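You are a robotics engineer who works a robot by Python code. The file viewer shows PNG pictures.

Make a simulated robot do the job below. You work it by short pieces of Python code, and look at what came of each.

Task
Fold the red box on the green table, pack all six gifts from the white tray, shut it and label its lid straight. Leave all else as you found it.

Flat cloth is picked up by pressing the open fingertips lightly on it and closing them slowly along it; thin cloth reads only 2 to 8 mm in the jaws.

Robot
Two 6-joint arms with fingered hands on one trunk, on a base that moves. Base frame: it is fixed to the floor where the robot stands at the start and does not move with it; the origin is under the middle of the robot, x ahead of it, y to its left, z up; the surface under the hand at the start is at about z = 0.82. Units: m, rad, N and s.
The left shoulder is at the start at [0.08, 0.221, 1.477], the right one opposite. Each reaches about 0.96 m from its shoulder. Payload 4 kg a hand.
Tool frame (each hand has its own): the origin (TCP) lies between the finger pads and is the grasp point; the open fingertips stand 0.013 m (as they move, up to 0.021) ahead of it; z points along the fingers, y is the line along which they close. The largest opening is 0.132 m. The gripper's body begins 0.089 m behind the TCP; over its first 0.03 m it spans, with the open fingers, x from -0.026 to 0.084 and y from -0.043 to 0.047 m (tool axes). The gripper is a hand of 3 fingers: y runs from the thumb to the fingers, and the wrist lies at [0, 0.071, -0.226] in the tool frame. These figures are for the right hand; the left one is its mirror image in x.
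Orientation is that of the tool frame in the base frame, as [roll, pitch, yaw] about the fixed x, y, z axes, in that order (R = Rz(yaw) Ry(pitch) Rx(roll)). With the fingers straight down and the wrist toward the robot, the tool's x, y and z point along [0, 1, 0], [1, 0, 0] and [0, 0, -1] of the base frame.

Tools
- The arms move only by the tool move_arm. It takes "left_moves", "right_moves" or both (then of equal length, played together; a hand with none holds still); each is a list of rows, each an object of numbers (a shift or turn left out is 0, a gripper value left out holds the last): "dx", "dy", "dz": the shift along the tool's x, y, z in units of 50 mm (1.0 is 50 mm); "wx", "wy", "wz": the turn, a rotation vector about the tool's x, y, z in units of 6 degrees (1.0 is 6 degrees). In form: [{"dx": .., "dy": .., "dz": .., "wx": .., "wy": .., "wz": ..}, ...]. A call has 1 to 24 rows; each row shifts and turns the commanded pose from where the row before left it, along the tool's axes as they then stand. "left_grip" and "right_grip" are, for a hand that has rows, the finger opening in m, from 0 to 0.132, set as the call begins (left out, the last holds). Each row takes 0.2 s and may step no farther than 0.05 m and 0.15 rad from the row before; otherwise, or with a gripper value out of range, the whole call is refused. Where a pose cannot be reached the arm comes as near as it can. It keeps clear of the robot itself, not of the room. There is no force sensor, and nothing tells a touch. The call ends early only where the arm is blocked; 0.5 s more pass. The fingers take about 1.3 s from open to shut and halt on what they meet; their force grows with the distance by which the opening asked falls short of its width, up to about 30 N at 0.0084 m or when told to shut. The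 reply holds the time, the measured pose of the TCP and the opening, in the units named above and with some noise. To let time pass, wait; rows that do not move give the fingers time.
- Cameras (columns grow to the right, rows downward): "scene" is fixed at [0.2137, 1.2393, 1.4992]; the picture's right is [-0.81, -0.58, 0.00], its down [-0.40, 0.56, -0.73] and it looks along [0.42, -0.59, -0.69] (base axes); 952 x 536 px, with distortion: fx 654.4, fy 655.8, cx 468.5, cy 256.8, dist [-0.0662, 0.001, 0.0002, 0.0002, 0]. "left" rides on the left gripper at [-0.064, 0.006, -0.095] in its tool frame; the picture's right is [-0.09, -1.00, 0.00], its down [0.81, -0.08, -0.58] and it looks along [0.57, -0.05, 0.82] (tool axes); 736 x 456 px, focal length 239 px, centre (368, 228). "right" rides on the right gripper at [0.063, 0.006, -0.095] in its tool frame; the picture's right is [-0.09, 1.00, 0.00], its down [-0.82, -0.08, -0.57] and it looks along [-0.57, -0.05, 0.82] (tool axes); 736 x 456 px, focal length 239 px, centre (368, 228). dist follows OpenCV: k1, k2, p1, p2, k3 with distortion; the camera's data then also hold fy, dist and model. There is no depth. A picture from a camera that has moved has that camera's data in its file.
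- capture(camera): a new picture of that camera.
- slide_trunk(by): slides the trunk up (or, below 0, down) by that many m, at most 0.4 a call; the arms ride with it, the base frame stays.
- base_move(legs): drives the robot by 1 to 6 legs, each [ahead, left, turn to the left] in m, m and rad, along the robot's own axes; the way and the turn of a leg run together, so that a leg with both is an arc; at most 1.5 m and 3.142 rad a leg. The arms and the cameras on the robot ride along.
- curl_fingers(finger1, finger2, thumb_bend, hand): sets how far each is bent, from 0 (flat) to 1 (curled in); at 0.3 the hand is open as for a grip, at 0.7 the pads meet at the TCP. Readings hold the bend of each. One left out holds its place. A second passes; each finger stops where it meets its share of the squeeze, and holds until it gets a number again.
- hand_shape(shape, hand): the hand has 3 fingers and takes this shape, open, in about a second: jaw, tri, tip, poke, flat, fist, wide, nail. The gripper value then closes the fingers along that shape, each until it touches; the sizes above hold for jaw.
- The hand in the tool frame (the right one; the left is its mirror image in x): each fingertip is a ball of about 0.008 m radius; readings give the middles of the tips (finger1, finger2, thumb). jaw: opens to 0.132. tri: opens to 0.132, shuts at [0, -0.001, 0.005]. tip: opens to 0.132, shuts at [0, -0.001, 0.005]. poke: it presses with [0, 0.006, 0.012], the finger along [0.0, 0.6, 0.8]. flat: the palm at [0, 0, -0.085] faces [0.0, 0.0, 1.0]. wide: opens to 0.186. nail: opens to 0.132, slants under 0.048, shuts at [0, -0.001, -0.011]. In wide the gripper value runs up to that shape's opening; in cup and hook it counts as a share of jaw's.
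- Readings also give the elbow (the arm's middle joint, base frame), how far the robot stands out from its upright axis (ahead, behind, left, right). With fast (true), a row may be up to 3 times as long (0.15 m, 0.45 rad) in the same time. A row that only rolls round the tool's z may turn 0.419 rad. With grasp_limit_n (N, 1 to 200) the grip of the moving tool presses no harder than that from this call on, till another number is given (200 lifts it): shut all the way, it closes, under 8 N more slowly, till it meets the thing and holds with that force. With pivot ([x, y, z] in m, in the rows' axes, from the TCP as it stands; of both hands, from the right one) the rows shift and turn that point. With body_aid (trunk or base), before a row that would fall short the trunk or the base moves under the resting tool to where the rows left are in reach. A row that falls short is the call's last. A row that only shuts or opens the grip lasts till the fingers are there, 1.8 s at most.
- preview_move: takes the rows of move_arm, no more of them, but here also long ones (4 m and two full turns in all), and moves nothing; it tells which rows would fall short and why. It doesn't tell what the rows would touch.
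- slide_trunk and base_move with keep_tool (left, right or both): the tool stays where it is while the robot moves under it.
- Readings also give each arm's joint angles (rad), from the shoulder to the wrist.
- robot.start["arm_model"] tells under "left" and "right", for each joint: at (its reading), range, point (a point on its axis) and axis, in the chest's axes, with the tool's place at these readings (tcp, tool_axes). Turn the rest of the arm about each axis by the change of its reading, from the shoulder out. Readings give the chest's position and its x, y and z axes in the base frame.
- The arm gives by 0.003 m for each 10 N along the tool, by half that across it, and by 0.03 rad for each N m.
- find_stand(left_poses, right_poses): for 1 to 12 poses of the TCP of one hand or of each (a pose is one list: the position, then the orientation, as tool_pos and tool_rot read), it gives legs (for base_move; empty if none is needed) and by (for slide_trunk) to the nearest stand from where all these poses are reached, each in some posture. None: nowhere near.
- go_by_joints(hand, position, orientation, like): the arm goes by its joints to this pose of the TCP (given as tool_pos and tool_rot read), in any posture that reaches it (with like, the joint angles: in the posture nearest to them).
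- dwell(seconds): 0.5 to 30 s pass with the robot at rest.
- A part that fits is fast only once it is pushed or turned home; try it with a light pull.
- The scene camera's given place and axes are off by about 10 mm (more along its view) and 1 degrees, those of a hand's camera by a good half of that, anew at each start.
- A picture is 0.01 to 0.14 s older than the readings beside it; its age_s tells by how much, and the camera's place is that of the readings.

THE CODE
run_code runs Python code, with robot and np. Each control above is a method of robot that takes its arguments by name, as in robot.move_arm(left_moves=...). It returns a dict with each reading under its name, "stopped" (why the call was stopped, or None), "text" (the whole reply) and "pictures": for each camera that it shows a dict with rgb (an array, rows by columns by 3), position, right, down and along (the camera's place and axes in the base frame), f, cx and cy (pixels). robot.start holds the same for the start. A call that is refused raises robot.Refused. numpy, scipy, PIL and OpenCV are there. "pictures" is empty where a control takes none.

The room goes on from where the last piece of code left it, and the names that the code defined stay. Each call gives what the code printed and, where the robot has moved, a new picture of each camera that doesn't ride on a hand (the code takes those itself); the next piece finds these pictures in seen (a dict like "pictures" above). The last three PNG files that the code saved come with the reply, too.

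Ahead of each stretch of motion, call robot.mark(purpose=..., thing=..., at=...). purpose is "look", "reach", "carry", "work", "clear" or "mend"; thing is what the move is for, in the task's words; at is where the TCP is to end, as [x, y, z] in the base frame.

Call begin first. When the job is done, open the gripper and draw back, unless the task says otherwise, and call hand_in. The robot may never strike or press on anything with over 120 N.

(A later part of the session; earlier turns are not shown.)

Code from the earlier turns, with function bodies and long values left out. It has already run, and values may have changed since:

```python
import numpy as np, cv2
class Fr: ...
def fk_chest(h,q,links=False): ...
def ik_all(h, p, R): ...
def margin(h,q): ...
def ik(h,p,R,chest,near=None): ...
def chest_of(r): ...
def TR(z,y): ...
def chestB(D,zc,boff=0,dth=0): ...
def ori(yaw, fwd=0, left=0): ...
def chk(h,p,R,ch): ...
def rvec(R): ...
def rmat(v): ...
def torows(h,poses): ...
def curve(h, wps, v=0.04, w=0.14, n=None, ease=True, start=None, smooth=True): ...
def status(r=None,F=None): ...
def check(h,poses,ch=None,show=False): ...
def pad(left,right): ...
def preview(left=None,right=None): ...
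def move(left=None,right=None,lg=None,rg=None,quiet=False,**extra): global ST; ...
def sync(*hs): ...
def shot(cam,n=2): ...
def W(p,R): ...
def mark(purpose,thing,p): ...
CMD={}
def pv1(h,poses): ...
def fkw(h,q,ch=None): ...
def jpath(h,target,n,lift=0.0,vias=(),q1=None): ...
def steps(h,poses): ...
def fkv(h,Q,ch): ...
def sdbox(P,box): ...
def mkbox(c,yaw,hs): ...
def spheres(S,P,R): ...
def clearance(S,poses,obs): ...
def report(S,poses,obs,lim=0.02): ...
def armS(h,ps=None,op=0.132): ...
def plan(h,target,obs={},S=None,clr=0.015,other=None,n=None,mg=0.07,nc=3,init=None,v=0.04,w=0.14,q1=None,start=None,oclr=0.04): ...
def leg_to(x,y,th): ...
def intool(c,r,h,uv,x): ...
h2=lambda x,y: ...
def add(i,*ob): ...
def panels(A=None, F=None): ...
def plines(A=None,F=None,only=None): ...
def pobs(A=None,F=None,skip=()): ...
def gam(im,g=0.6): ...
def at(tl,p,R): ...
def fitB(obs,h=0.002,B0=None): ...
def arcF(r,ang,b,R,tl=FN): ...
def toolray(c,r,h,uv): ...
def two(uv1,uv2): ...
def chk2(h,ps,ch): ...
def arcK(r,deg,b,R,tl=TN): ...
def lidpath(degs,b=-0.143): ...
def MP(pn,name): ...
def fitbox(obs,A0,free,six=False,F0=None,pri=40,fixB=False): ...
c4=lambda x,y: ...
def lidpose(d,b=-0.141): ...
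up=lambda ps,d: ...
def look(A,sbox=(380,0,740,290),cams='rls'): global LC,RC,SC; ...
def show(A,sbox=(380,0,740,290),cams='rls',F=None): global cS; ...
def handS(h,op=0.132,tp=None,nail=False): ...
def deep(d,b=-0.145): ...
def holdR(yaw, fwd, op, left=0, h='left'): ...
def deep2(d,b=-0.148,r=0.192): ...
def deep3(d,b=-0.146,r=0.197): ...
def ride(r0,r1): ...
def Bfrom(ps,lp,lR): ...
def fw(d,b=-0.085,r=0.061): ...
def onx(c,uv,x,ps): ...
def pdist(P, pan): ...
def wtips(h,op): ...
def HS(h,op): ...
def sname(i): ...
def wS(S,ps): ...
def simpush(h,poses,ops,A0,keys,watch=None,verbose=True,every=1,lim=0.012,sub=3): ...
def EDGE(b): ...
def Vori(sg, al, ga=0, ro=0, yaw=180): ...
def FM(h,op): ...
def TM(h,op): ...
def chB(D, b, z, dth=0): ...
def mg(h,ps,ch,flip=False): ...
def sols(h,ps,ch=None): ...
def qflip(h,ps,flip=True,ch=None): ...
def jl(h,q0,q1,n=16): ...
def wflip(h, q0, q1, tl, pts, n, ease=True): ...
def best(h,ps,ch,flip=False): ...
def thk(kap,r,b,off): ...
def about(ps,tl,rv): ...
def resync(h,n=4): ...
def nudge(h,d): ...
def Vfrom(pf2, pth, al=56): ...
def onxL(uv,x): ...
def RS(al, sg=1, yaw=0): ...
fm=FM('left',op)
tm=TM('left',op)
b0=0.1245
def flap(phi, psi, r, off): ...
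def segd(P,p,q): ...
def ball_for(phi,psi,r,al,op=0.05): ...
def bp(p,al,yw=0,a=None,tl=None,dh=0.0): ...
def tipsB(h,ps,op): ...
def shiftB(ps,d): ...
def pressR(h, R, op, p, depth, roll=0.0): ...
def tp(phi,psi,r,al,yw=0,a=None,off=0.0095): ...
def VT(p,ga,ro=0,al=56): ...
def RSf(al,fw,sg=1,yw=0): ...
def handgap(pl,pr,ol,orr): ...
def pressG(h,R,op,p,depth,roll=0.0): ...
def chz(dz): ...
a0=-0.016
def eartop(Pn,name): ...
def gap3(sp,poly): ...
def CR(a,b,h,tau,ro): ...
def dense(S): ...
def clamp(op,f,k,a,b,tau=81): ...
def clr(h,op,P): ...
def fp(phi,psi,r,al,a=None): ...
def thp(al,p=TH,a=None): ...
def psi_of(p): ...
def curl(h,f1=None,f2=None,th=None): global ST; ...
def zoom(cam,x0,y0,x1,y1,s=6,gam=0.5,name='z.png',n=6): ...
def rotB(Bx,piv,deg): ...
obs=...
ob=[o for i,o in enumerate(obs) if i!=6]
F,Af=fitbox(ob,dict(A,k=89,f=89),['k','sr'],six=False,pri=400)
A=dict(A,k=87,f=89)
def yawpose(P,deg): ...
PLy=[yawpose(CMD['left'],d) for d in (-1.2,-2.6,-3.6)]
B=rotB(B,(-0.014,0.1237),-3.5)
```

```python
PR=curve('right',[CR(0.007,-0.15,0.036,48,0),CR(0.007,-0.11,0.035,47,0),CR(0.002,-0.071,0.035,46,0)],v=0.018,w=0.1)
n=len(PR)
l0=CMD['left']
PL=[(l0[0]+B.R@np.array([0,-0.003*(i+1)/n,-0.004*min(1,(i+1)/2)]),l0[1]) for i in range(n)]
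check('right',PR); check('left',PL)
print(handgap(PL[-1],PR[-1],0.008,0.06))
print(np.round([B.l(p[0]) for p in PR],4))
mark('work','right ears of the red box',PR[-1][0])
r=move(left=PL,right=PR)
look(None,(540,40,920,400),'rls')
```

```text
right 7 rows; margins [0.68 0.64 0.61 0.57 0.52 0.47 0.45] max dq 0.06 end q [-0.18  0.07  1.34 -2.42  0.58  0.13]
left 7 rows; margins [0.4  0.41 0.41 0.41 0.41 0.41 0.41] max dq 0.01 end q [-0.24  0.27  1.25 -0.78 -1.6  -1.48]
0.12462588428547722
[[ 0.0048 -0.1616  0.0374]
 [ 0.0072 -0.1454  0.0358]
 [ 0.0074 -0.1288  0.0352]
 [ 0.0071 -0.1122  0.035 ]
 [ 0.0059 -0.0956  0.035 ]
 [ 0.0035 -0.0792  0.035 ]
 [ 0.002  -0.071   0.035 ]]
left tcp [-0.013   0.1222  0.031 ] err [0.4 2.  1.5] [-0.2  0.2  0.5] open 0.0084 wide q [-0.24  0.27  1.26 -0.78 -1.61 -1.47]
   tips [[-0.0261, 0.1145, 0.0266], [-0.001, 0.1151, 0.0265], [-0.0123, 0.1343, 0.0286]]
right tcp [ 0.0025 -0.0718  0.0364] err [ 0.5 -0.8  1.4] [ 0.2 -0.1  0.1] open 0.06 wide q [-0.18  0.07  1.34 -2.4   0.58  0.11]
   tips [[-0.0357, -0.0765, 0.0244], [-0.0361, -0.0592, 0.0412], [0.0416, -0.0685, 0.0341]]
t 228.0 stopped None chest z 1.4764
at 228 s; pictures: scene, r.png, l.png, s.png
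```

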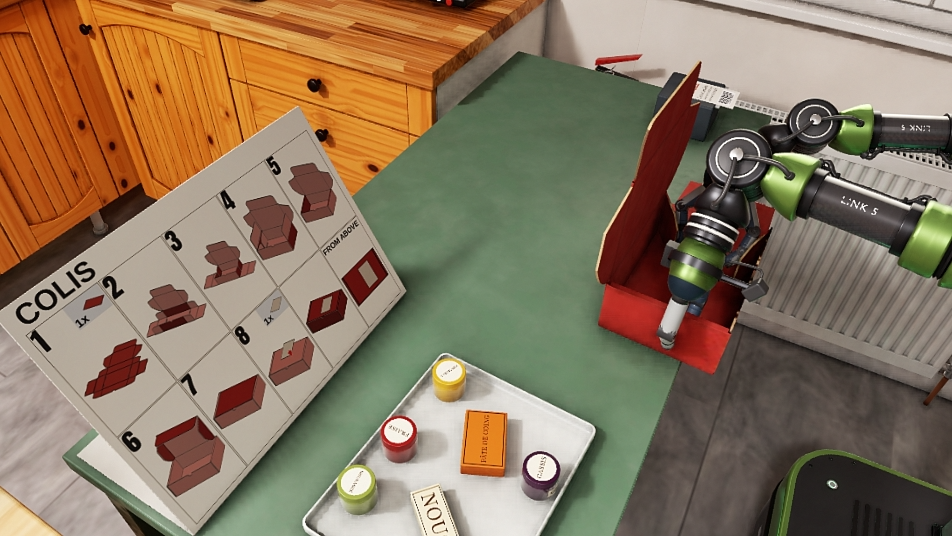

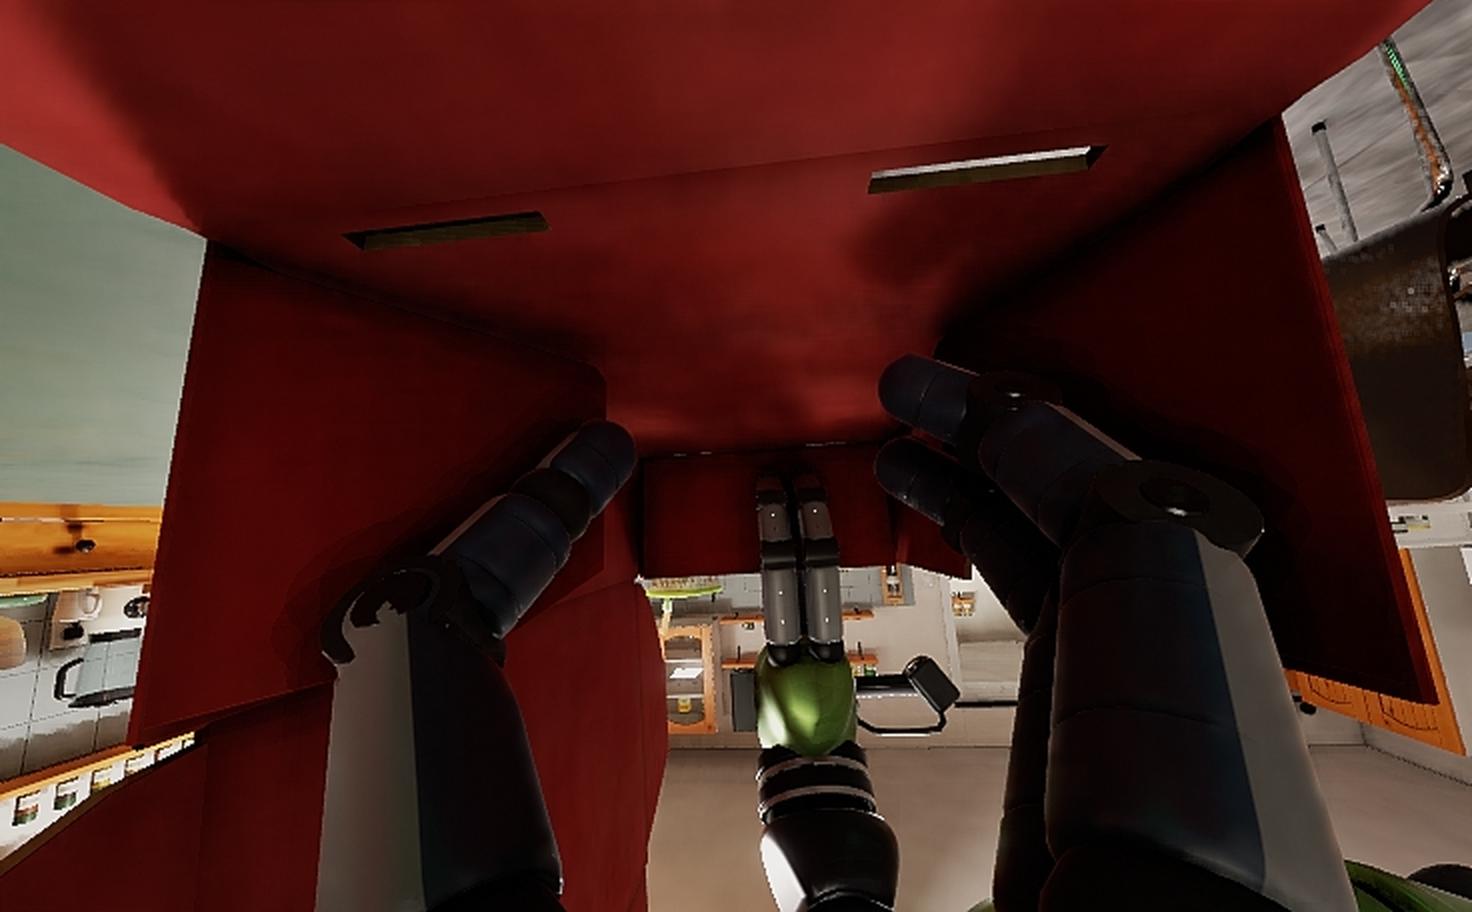

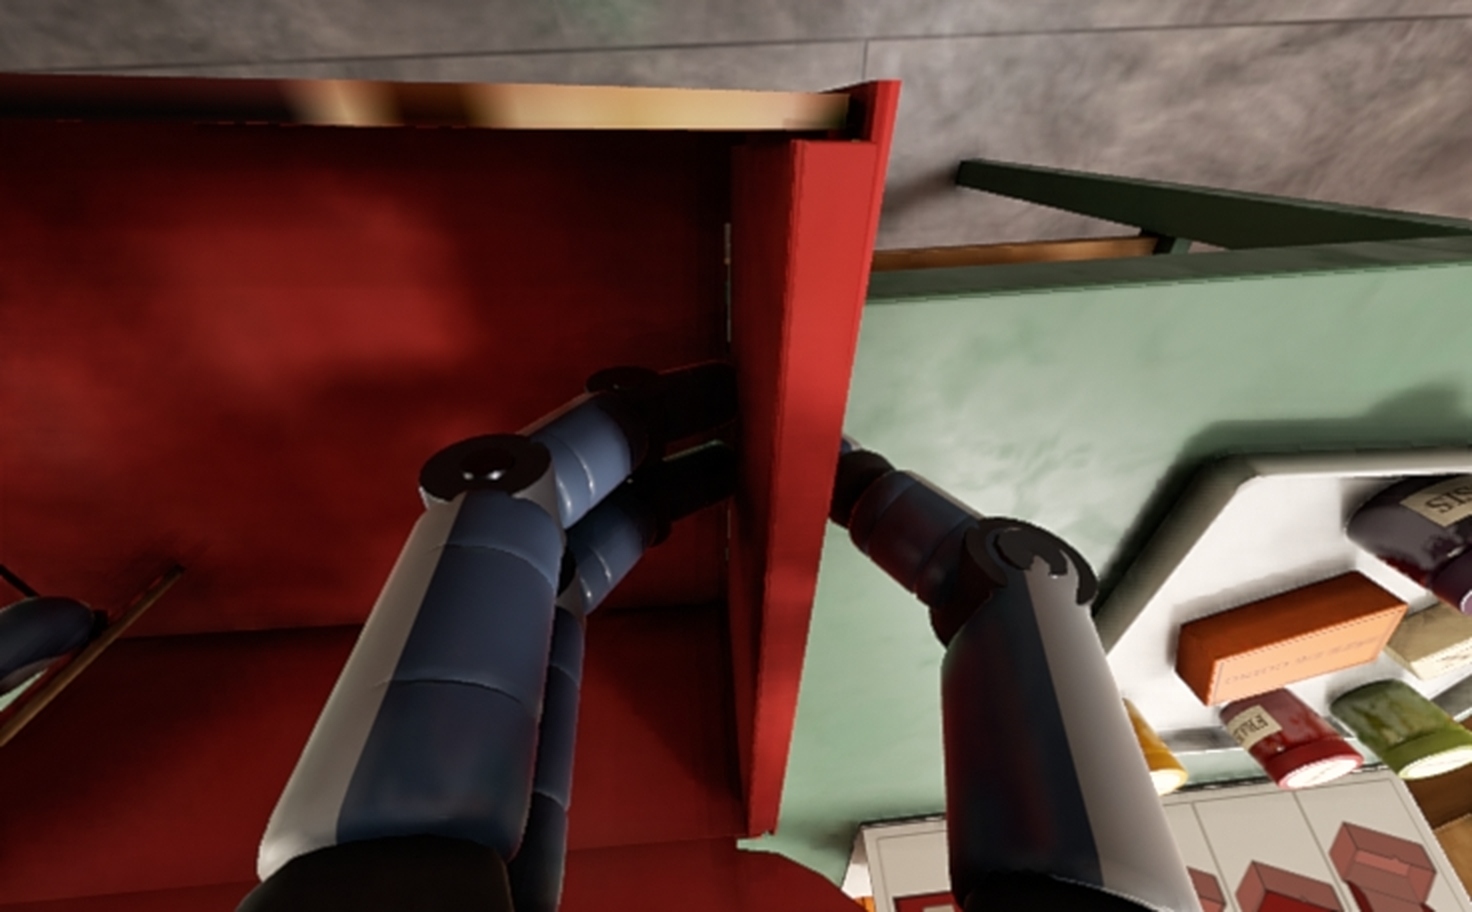

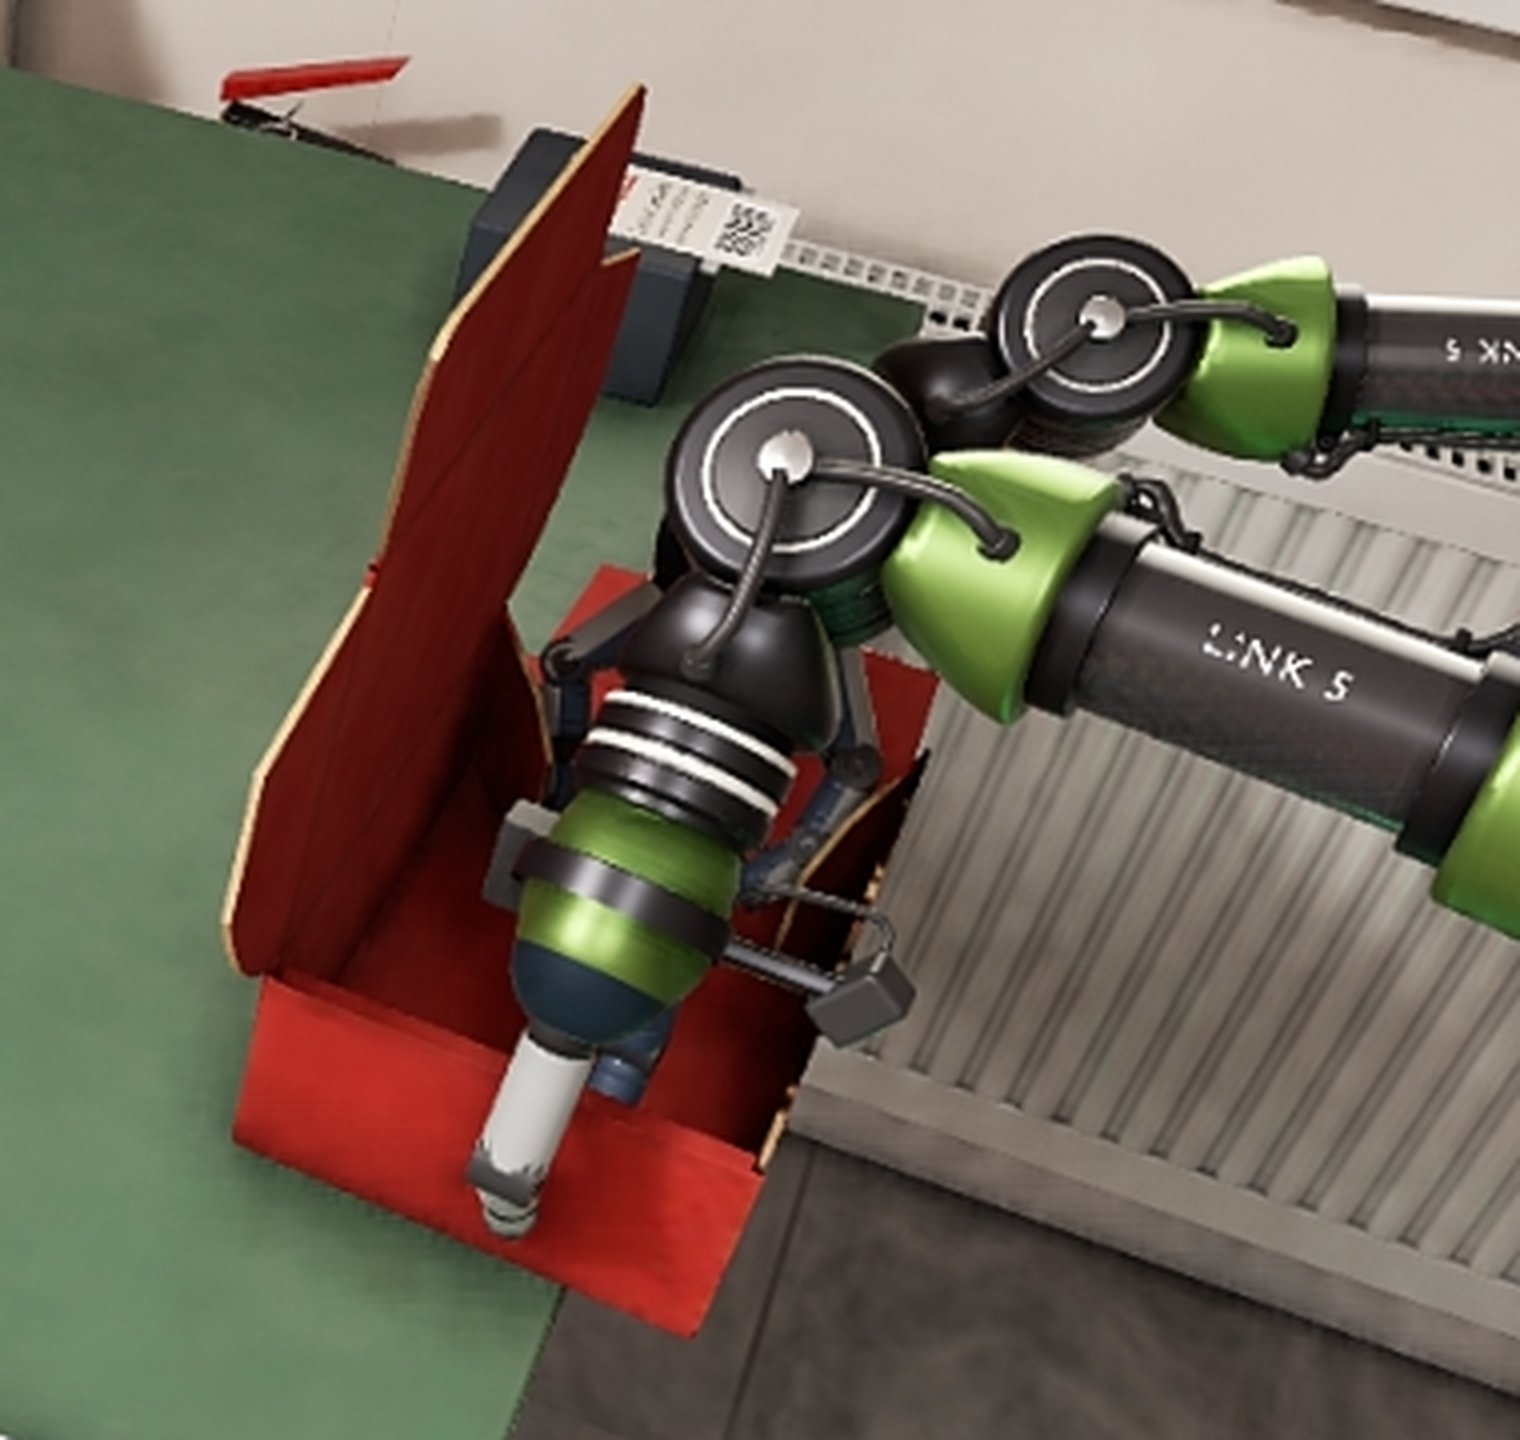

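```python
obs=[(RC,h2(205,238),('back',0.0,-0.1215)),(RC,h2(1282,114),('front',0.0,0.1215)),
     (RC,h2(130,745),('back',0.079,0.1215)),(RC,h2(1437,705),('front',0.078,0.1215)),
     (SC,cS(234,1138),('sl',0,-0.082)),(SC,cS(695,1335),('sl',0,0.082)),
     (SC,cS(604,564),('ir',0.0775,0.0755)),(LC,h2(182,568),('ekr',0.077,0.0))]
import itertools
def pv(name,x,y,A_,F=None):
    return None
# local vertex lists, to be sure of the signs
try:
    print({k:np.round(v,4).tolist() for k,v in list(POLY.items())[:0]})
except Exception as e: print(e)
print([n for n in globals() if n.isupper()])
A=dict(A,ekr=150,efr=150)
show(A,(540,40,920,400),'r')
```

```text
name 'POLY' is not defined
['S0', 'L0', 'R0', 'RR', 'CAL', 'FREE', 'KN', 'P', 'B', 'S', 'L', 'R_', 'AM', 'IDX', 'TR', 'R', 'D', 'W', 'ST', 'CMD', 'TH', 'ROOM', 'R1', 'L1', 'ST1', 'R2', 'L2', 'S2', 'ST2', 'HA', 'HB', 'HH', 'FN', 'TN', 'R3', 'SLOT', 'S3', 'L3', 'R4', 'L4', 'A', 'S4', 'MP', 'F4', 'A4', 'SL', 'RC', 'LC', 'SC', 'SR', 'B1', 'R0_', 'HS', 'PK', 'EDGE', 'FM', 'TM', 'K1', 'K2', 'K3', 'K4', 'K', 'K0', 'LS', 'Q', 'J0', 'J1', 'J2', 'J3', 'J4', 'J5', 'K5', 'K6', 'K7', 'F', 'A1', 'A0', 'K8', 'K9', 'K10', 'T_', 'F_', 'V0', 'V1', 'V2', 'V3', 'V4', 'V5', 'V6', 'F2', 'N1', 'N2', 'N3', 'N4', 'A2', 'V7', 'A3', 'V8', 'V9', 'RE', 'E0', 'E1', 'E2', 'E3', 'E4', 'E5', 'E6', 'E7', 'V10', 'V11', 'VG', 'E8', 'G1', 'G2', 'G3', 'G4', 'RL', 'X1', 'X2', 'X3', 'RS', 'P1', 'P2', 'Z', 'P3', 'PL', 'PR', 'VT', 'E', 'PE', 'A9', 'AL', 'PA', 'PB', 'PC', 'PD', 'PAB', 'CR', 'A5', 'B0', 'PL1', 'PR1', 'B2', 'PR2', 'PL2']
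at 228 s; pictures: r.png
```

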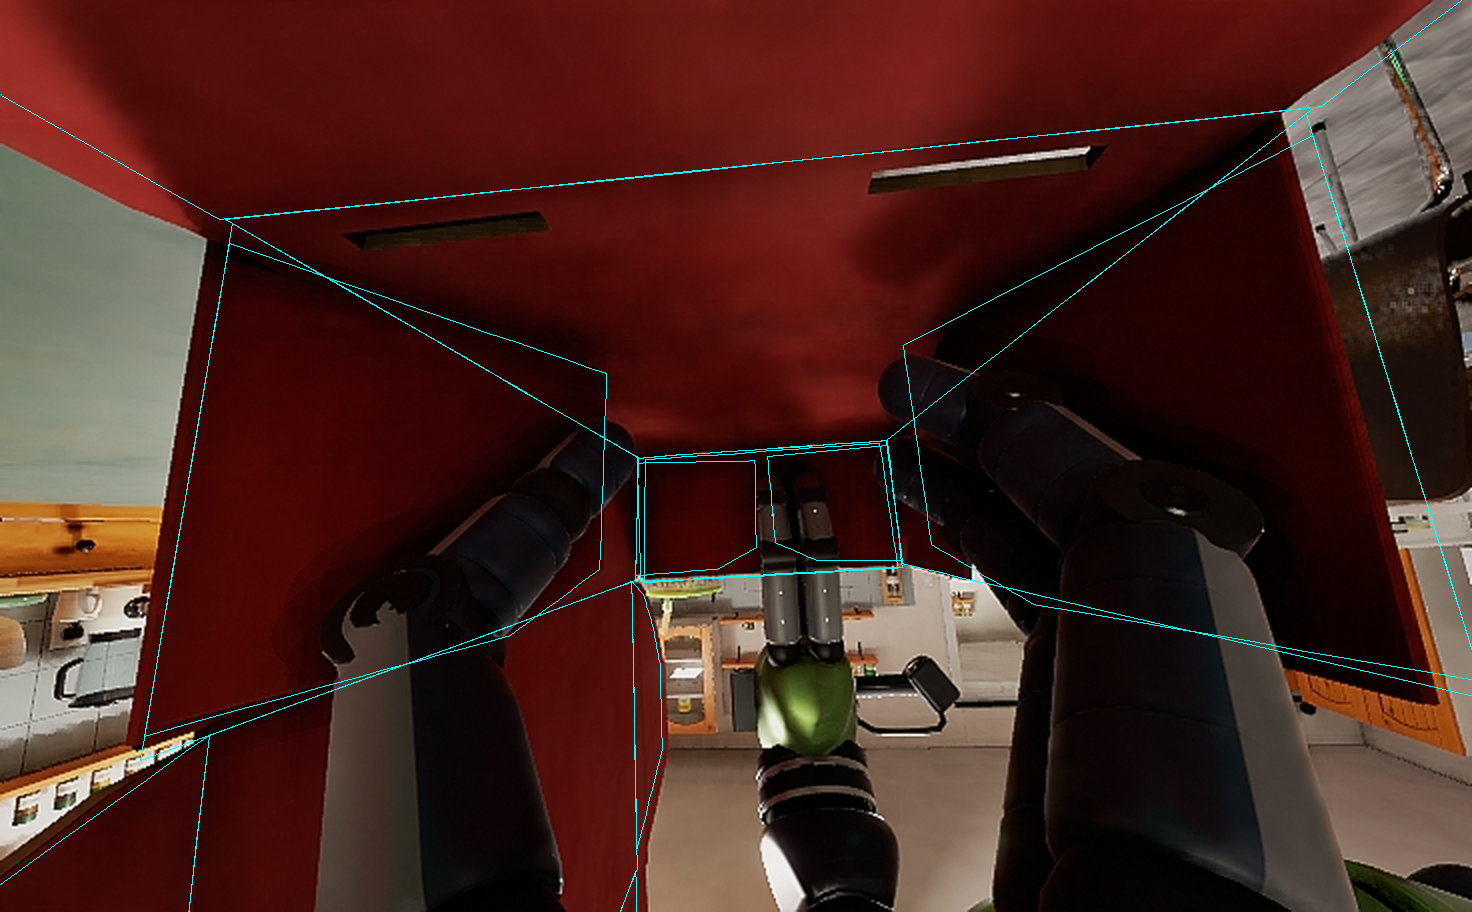

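```python
mark('work','right ears of the red box',CMD['right'][0])
r=move(right=[CMD['right']],rg=0.095)
A=dict(A,ekr=165,efr=165)
look(A,(540,40,920,400),'r')
print(fm,tm,a0,b0)
for nm in ['PA','PB','PC','PD','PAB','PE']:
    v=globals()[nm]; print(nm,len(v))
```

```text
left tcp [-0.0128  0.1231  0.0306] err [0.6 2.9 1.1] [-0.2  0.2  0.4] open 0.0085 wide q [-0.24  0.27  1.26 -0.78 -1.61 -1.47]
   tips [[-0.0246, 0.116, 0.0259], [-0.0008, 0.1159, 0.0261], [-0.012, 0.1352, 0.0282]]
right tcp [ 0.0029 -0.0716  0.0354] err [ 0.9 -0.6  0.4] [ 0.2 -0.1  0. ] open 0.0699 wide q [-0.18  0.07  1.34 -2.4   0.58  0.1 ]
   tips [[-0.0385, -0.0752, 0.0227], [-0.0438, -0.0594, 0.04], [0.0443, -0.0679, 0.0318]]
t 229.2 stopped None chest z 1.4764
[0.     0.0325 0.005 ] [ 0.     -0.0335  0.004 ] -0.016 0.1245
PA 7
PB 11
PC 4
PD 4
PAB 17
PE 19
at 230 s; pictures: scene, r.png
```

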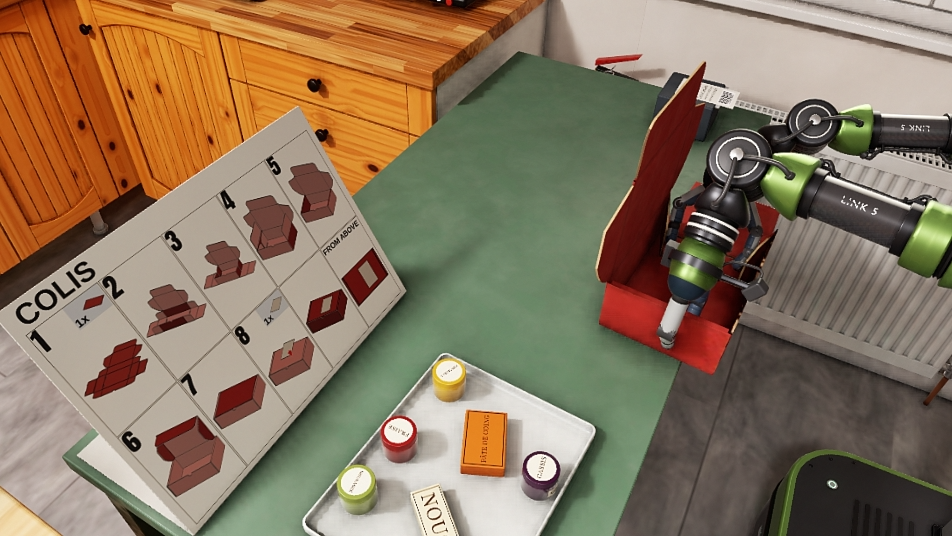

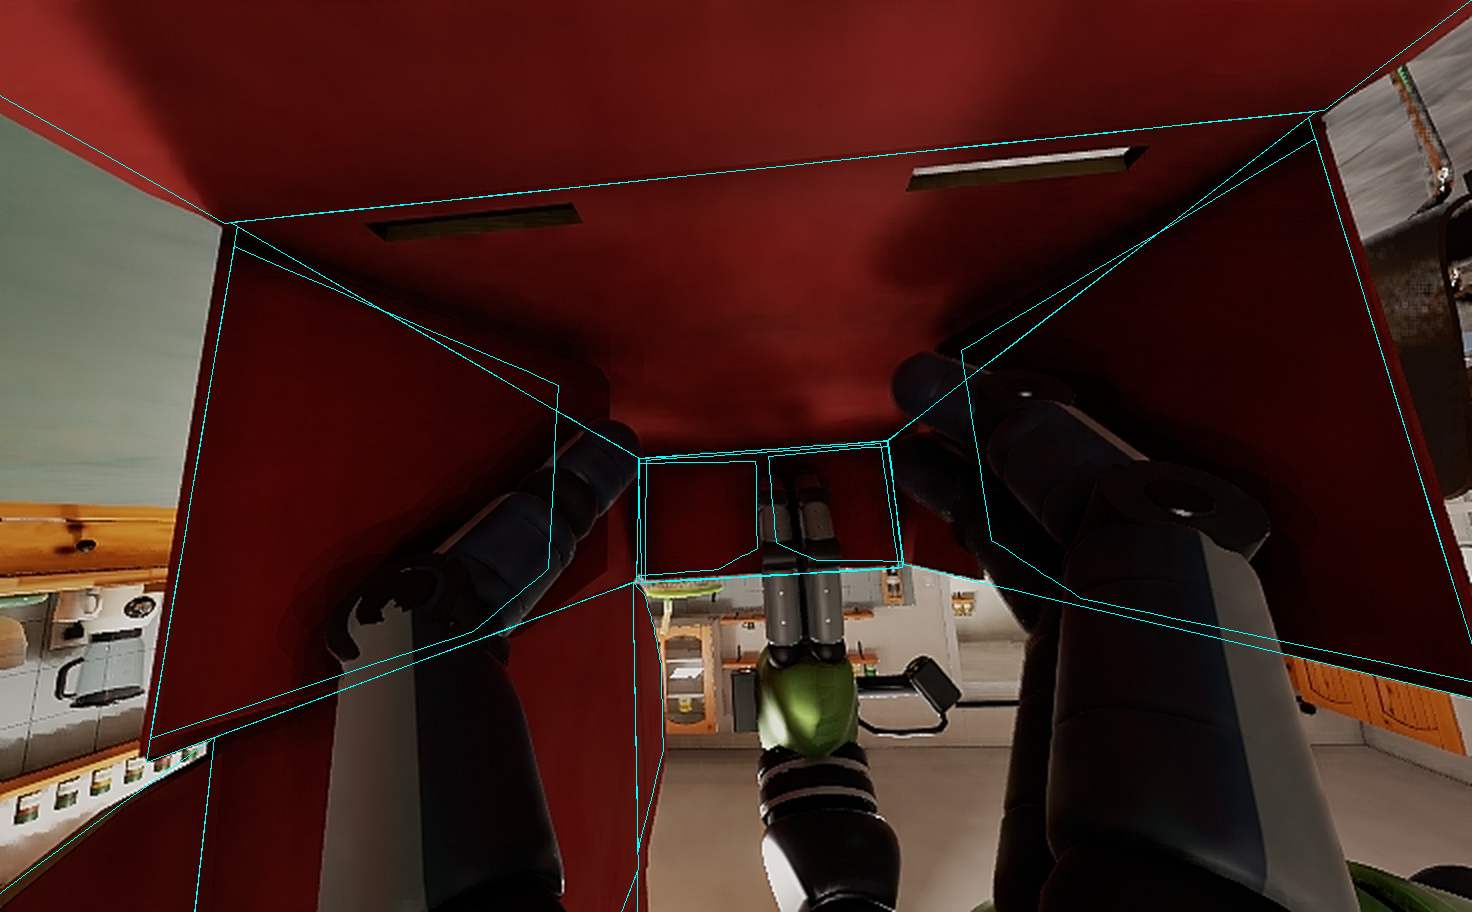

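```python
print(r['right_bend'], r['right_fingertips'])
for tau in (46,52):
  Pp=[CR(0.003,b,0.035 if tau==46 else 0.034,46+(tau-46)*min(1,(b+0.071)/0.02),0) for b in np.linspace(-0.071,-0.036,8)]
  lg=simpush('right',Pp,0.069,dict(A,ekr=140,efr=140),['ekr','efr'])
  print([round(handgap(CMD['left'],p,0.008,0.07),3) for p in Pp]); check('right',Pp)
```

```text
[0.49, 0.47, 0.51] [[0.0116, 0.0414, 0.0062], [-0.0119, 0.0467, 0.0056], [0.0001, -0.0414, 0.0052]]
0 {'ekr': 162, 'efr': 156} {'ekr': ('th@33', [42, 46, -10]), 'efr': ('f2@33', [54, -56, -10])} []
1 {'ekr': 164, 'efr': 158} {'ekr': ('th@33', [47, 46, -10]), 'efr': ('f2@33', [58, -56, -10])} []
2 {'ekr': 165, 'efr': 160} {'ekr': ('th@33', [51, 46, -10]), 'efr': ('f2@33', [63, -56, -10])} []
3 {'ekr': 166, 'efr': 161} {'efr': ('f2@33', [67, -56, -10])} ['ekr:th@33 -0']
4 {'ekr': 168, 'efr': 162} {'ekr': ('th@33', [60, 46, -10]), 'efr': ('f2@33', [72, -56, -10])} []
5 {'ekr': 168, 'efr': 164} {'ekr': ('th@33', [65, 46, -10]), 'efr': ('f2@33', [76, -56, -10])} []
6 {'ekr': 169, 'efr': 164} {} ['efr:f2@37 -0', 'ekr:th@33 -0']
7 {'ekr': 170, 'efr': 164} {'ekr': ('th@33', [75, 46, -10])} ['efr:f2@41 0']
[np.float64(0.125), np.float64(0.12), np.float64(0.115), np.float64(0.11), np.float64(0.106), np.float64(0.101), np.float64(0.096), np.float64(0.091)]
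right 8 rows; margins [0.45 0.44 0.43 0.42 0.4  0.39 0.38 0.37] max dq 0.02 end q [-0.26  0.11  1.3  -2.5   0.52  0.24]
0 {'ekr': 162, 'efr': 156} {'ekr': ('th@33', [42, 45, -10]), 'efr': ('f2@33', [54, -55, -10])} []
1 {'ekr': 163, 'efr': 158} {'ekr': ('th@33', [46, 45, -10]), 'efr': ('f2@33', [58, -55, -10])} []
2 {'ekr': 165, 'efr': 159} {'ekr': ('th@33', [50, 44, -10]), 'efr': ('f2@33', [62, -54, -10])} []
3 {'ekr': 166, 'efr': 160} {'ekr': ('th@33', [55, 44, -10]), 'efr': ('f2@33', [66, -54, -10])} []
4 {'ekr': 167, 'efr': 162} {'efr': ('f2@33', [69, -54, -10])} ['base:f1@0 12', 'ekr:th@33 -0']
5 {'ekr': 168, 'efr': 163} {'efr': ('f2@33', [74, -54, -10])} ['base:f1@0 12', 'ekr:th@33 -0']
6 {'ekr': 169, 'efr': 164} {'efr': ('f2@33', [79, -54, -10])} ['base:f1@0 12', 'ekr:th@33 0']
7 {'ekr': 170, 'efr': 164} {'ekr': ('th@33', [73, 44, -10])} ['base:f1@0 12', 'efr:f2@41 0']
[np.float64(0.125), np.float64(0.12), np.float64(0.116), np.float64(0.111), np.float64(0.106), np.float64(0.101), np.float64(0.097), np.float64(0.092)]
right 8 rows; margins [0.45 0.5  0.55 0.61 0.67 0.66 0.65 0.64] max dq 0.06 end q [-0.22  0.11  1.24 -2.22  0.5   0.03]
at 230 s; pictures: none, as the robot has not moved
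```

```python
A=dict(A,ekr=155,efr=158)
show(A,(620,130,800,290),'ls')
```

```text
at 230 s; pictures: l.png, s.png
```

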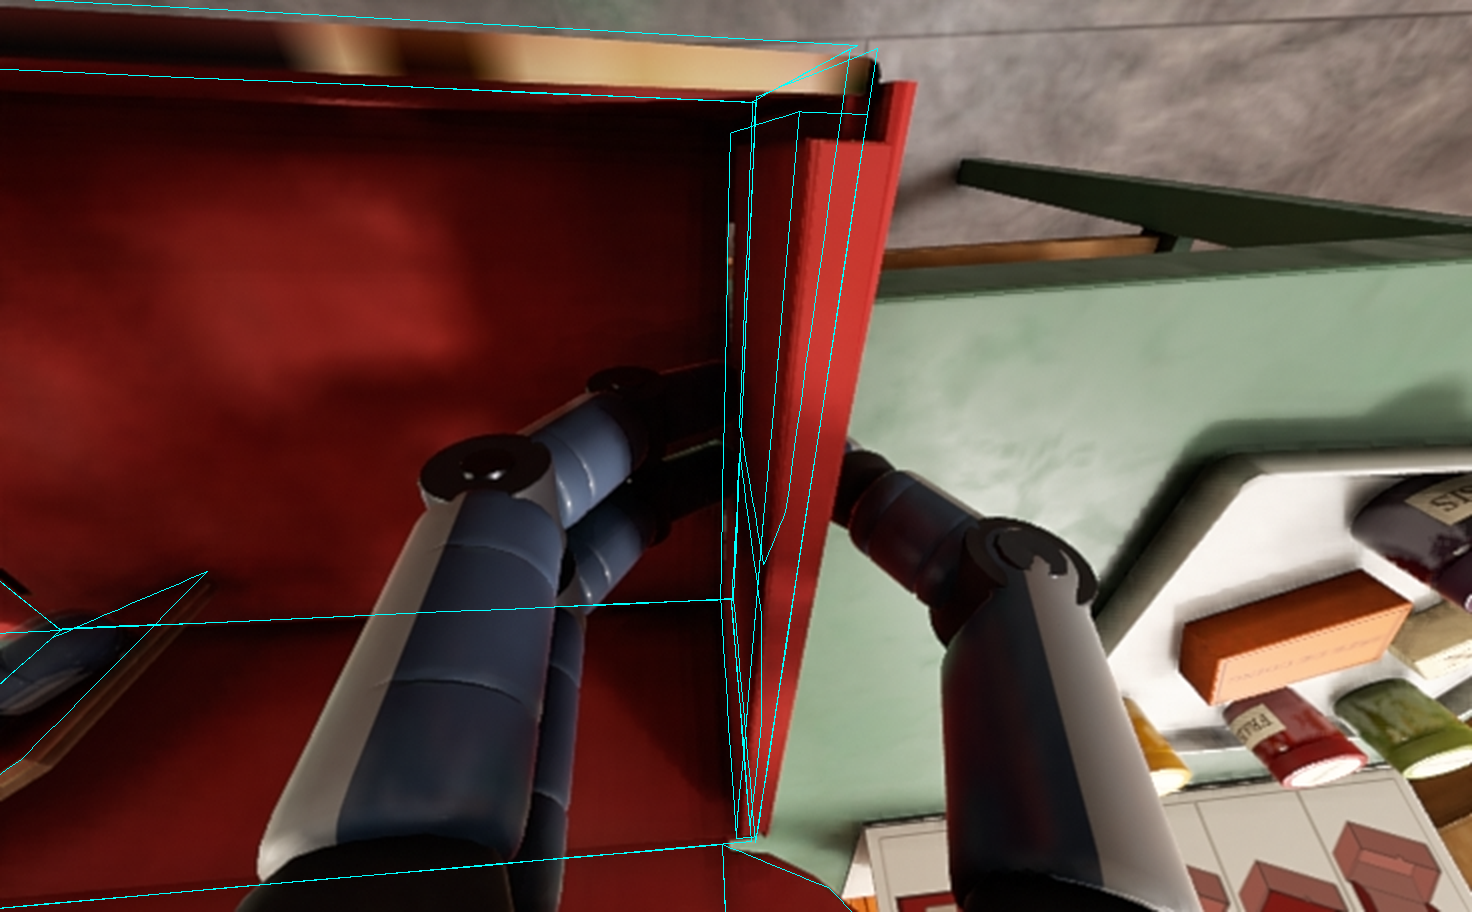

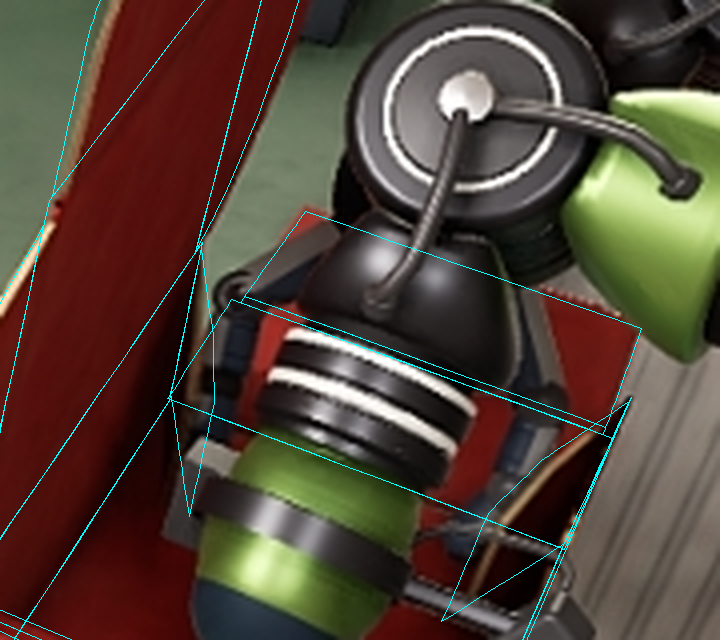

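```python
A=dict(A,ekr=165,efr=165)
look(A,(620,130,800,290),'rls')
res=robot.capture(camera='right'); print(res.get('right_gripper',None), [k for k in res.keys()])
print(res['text'][:1500])
```

```text
None ['stopped', 'text', 'taken', 'pictures']
taken
at 230 s; pictures: r.png, l.png, s.png
```

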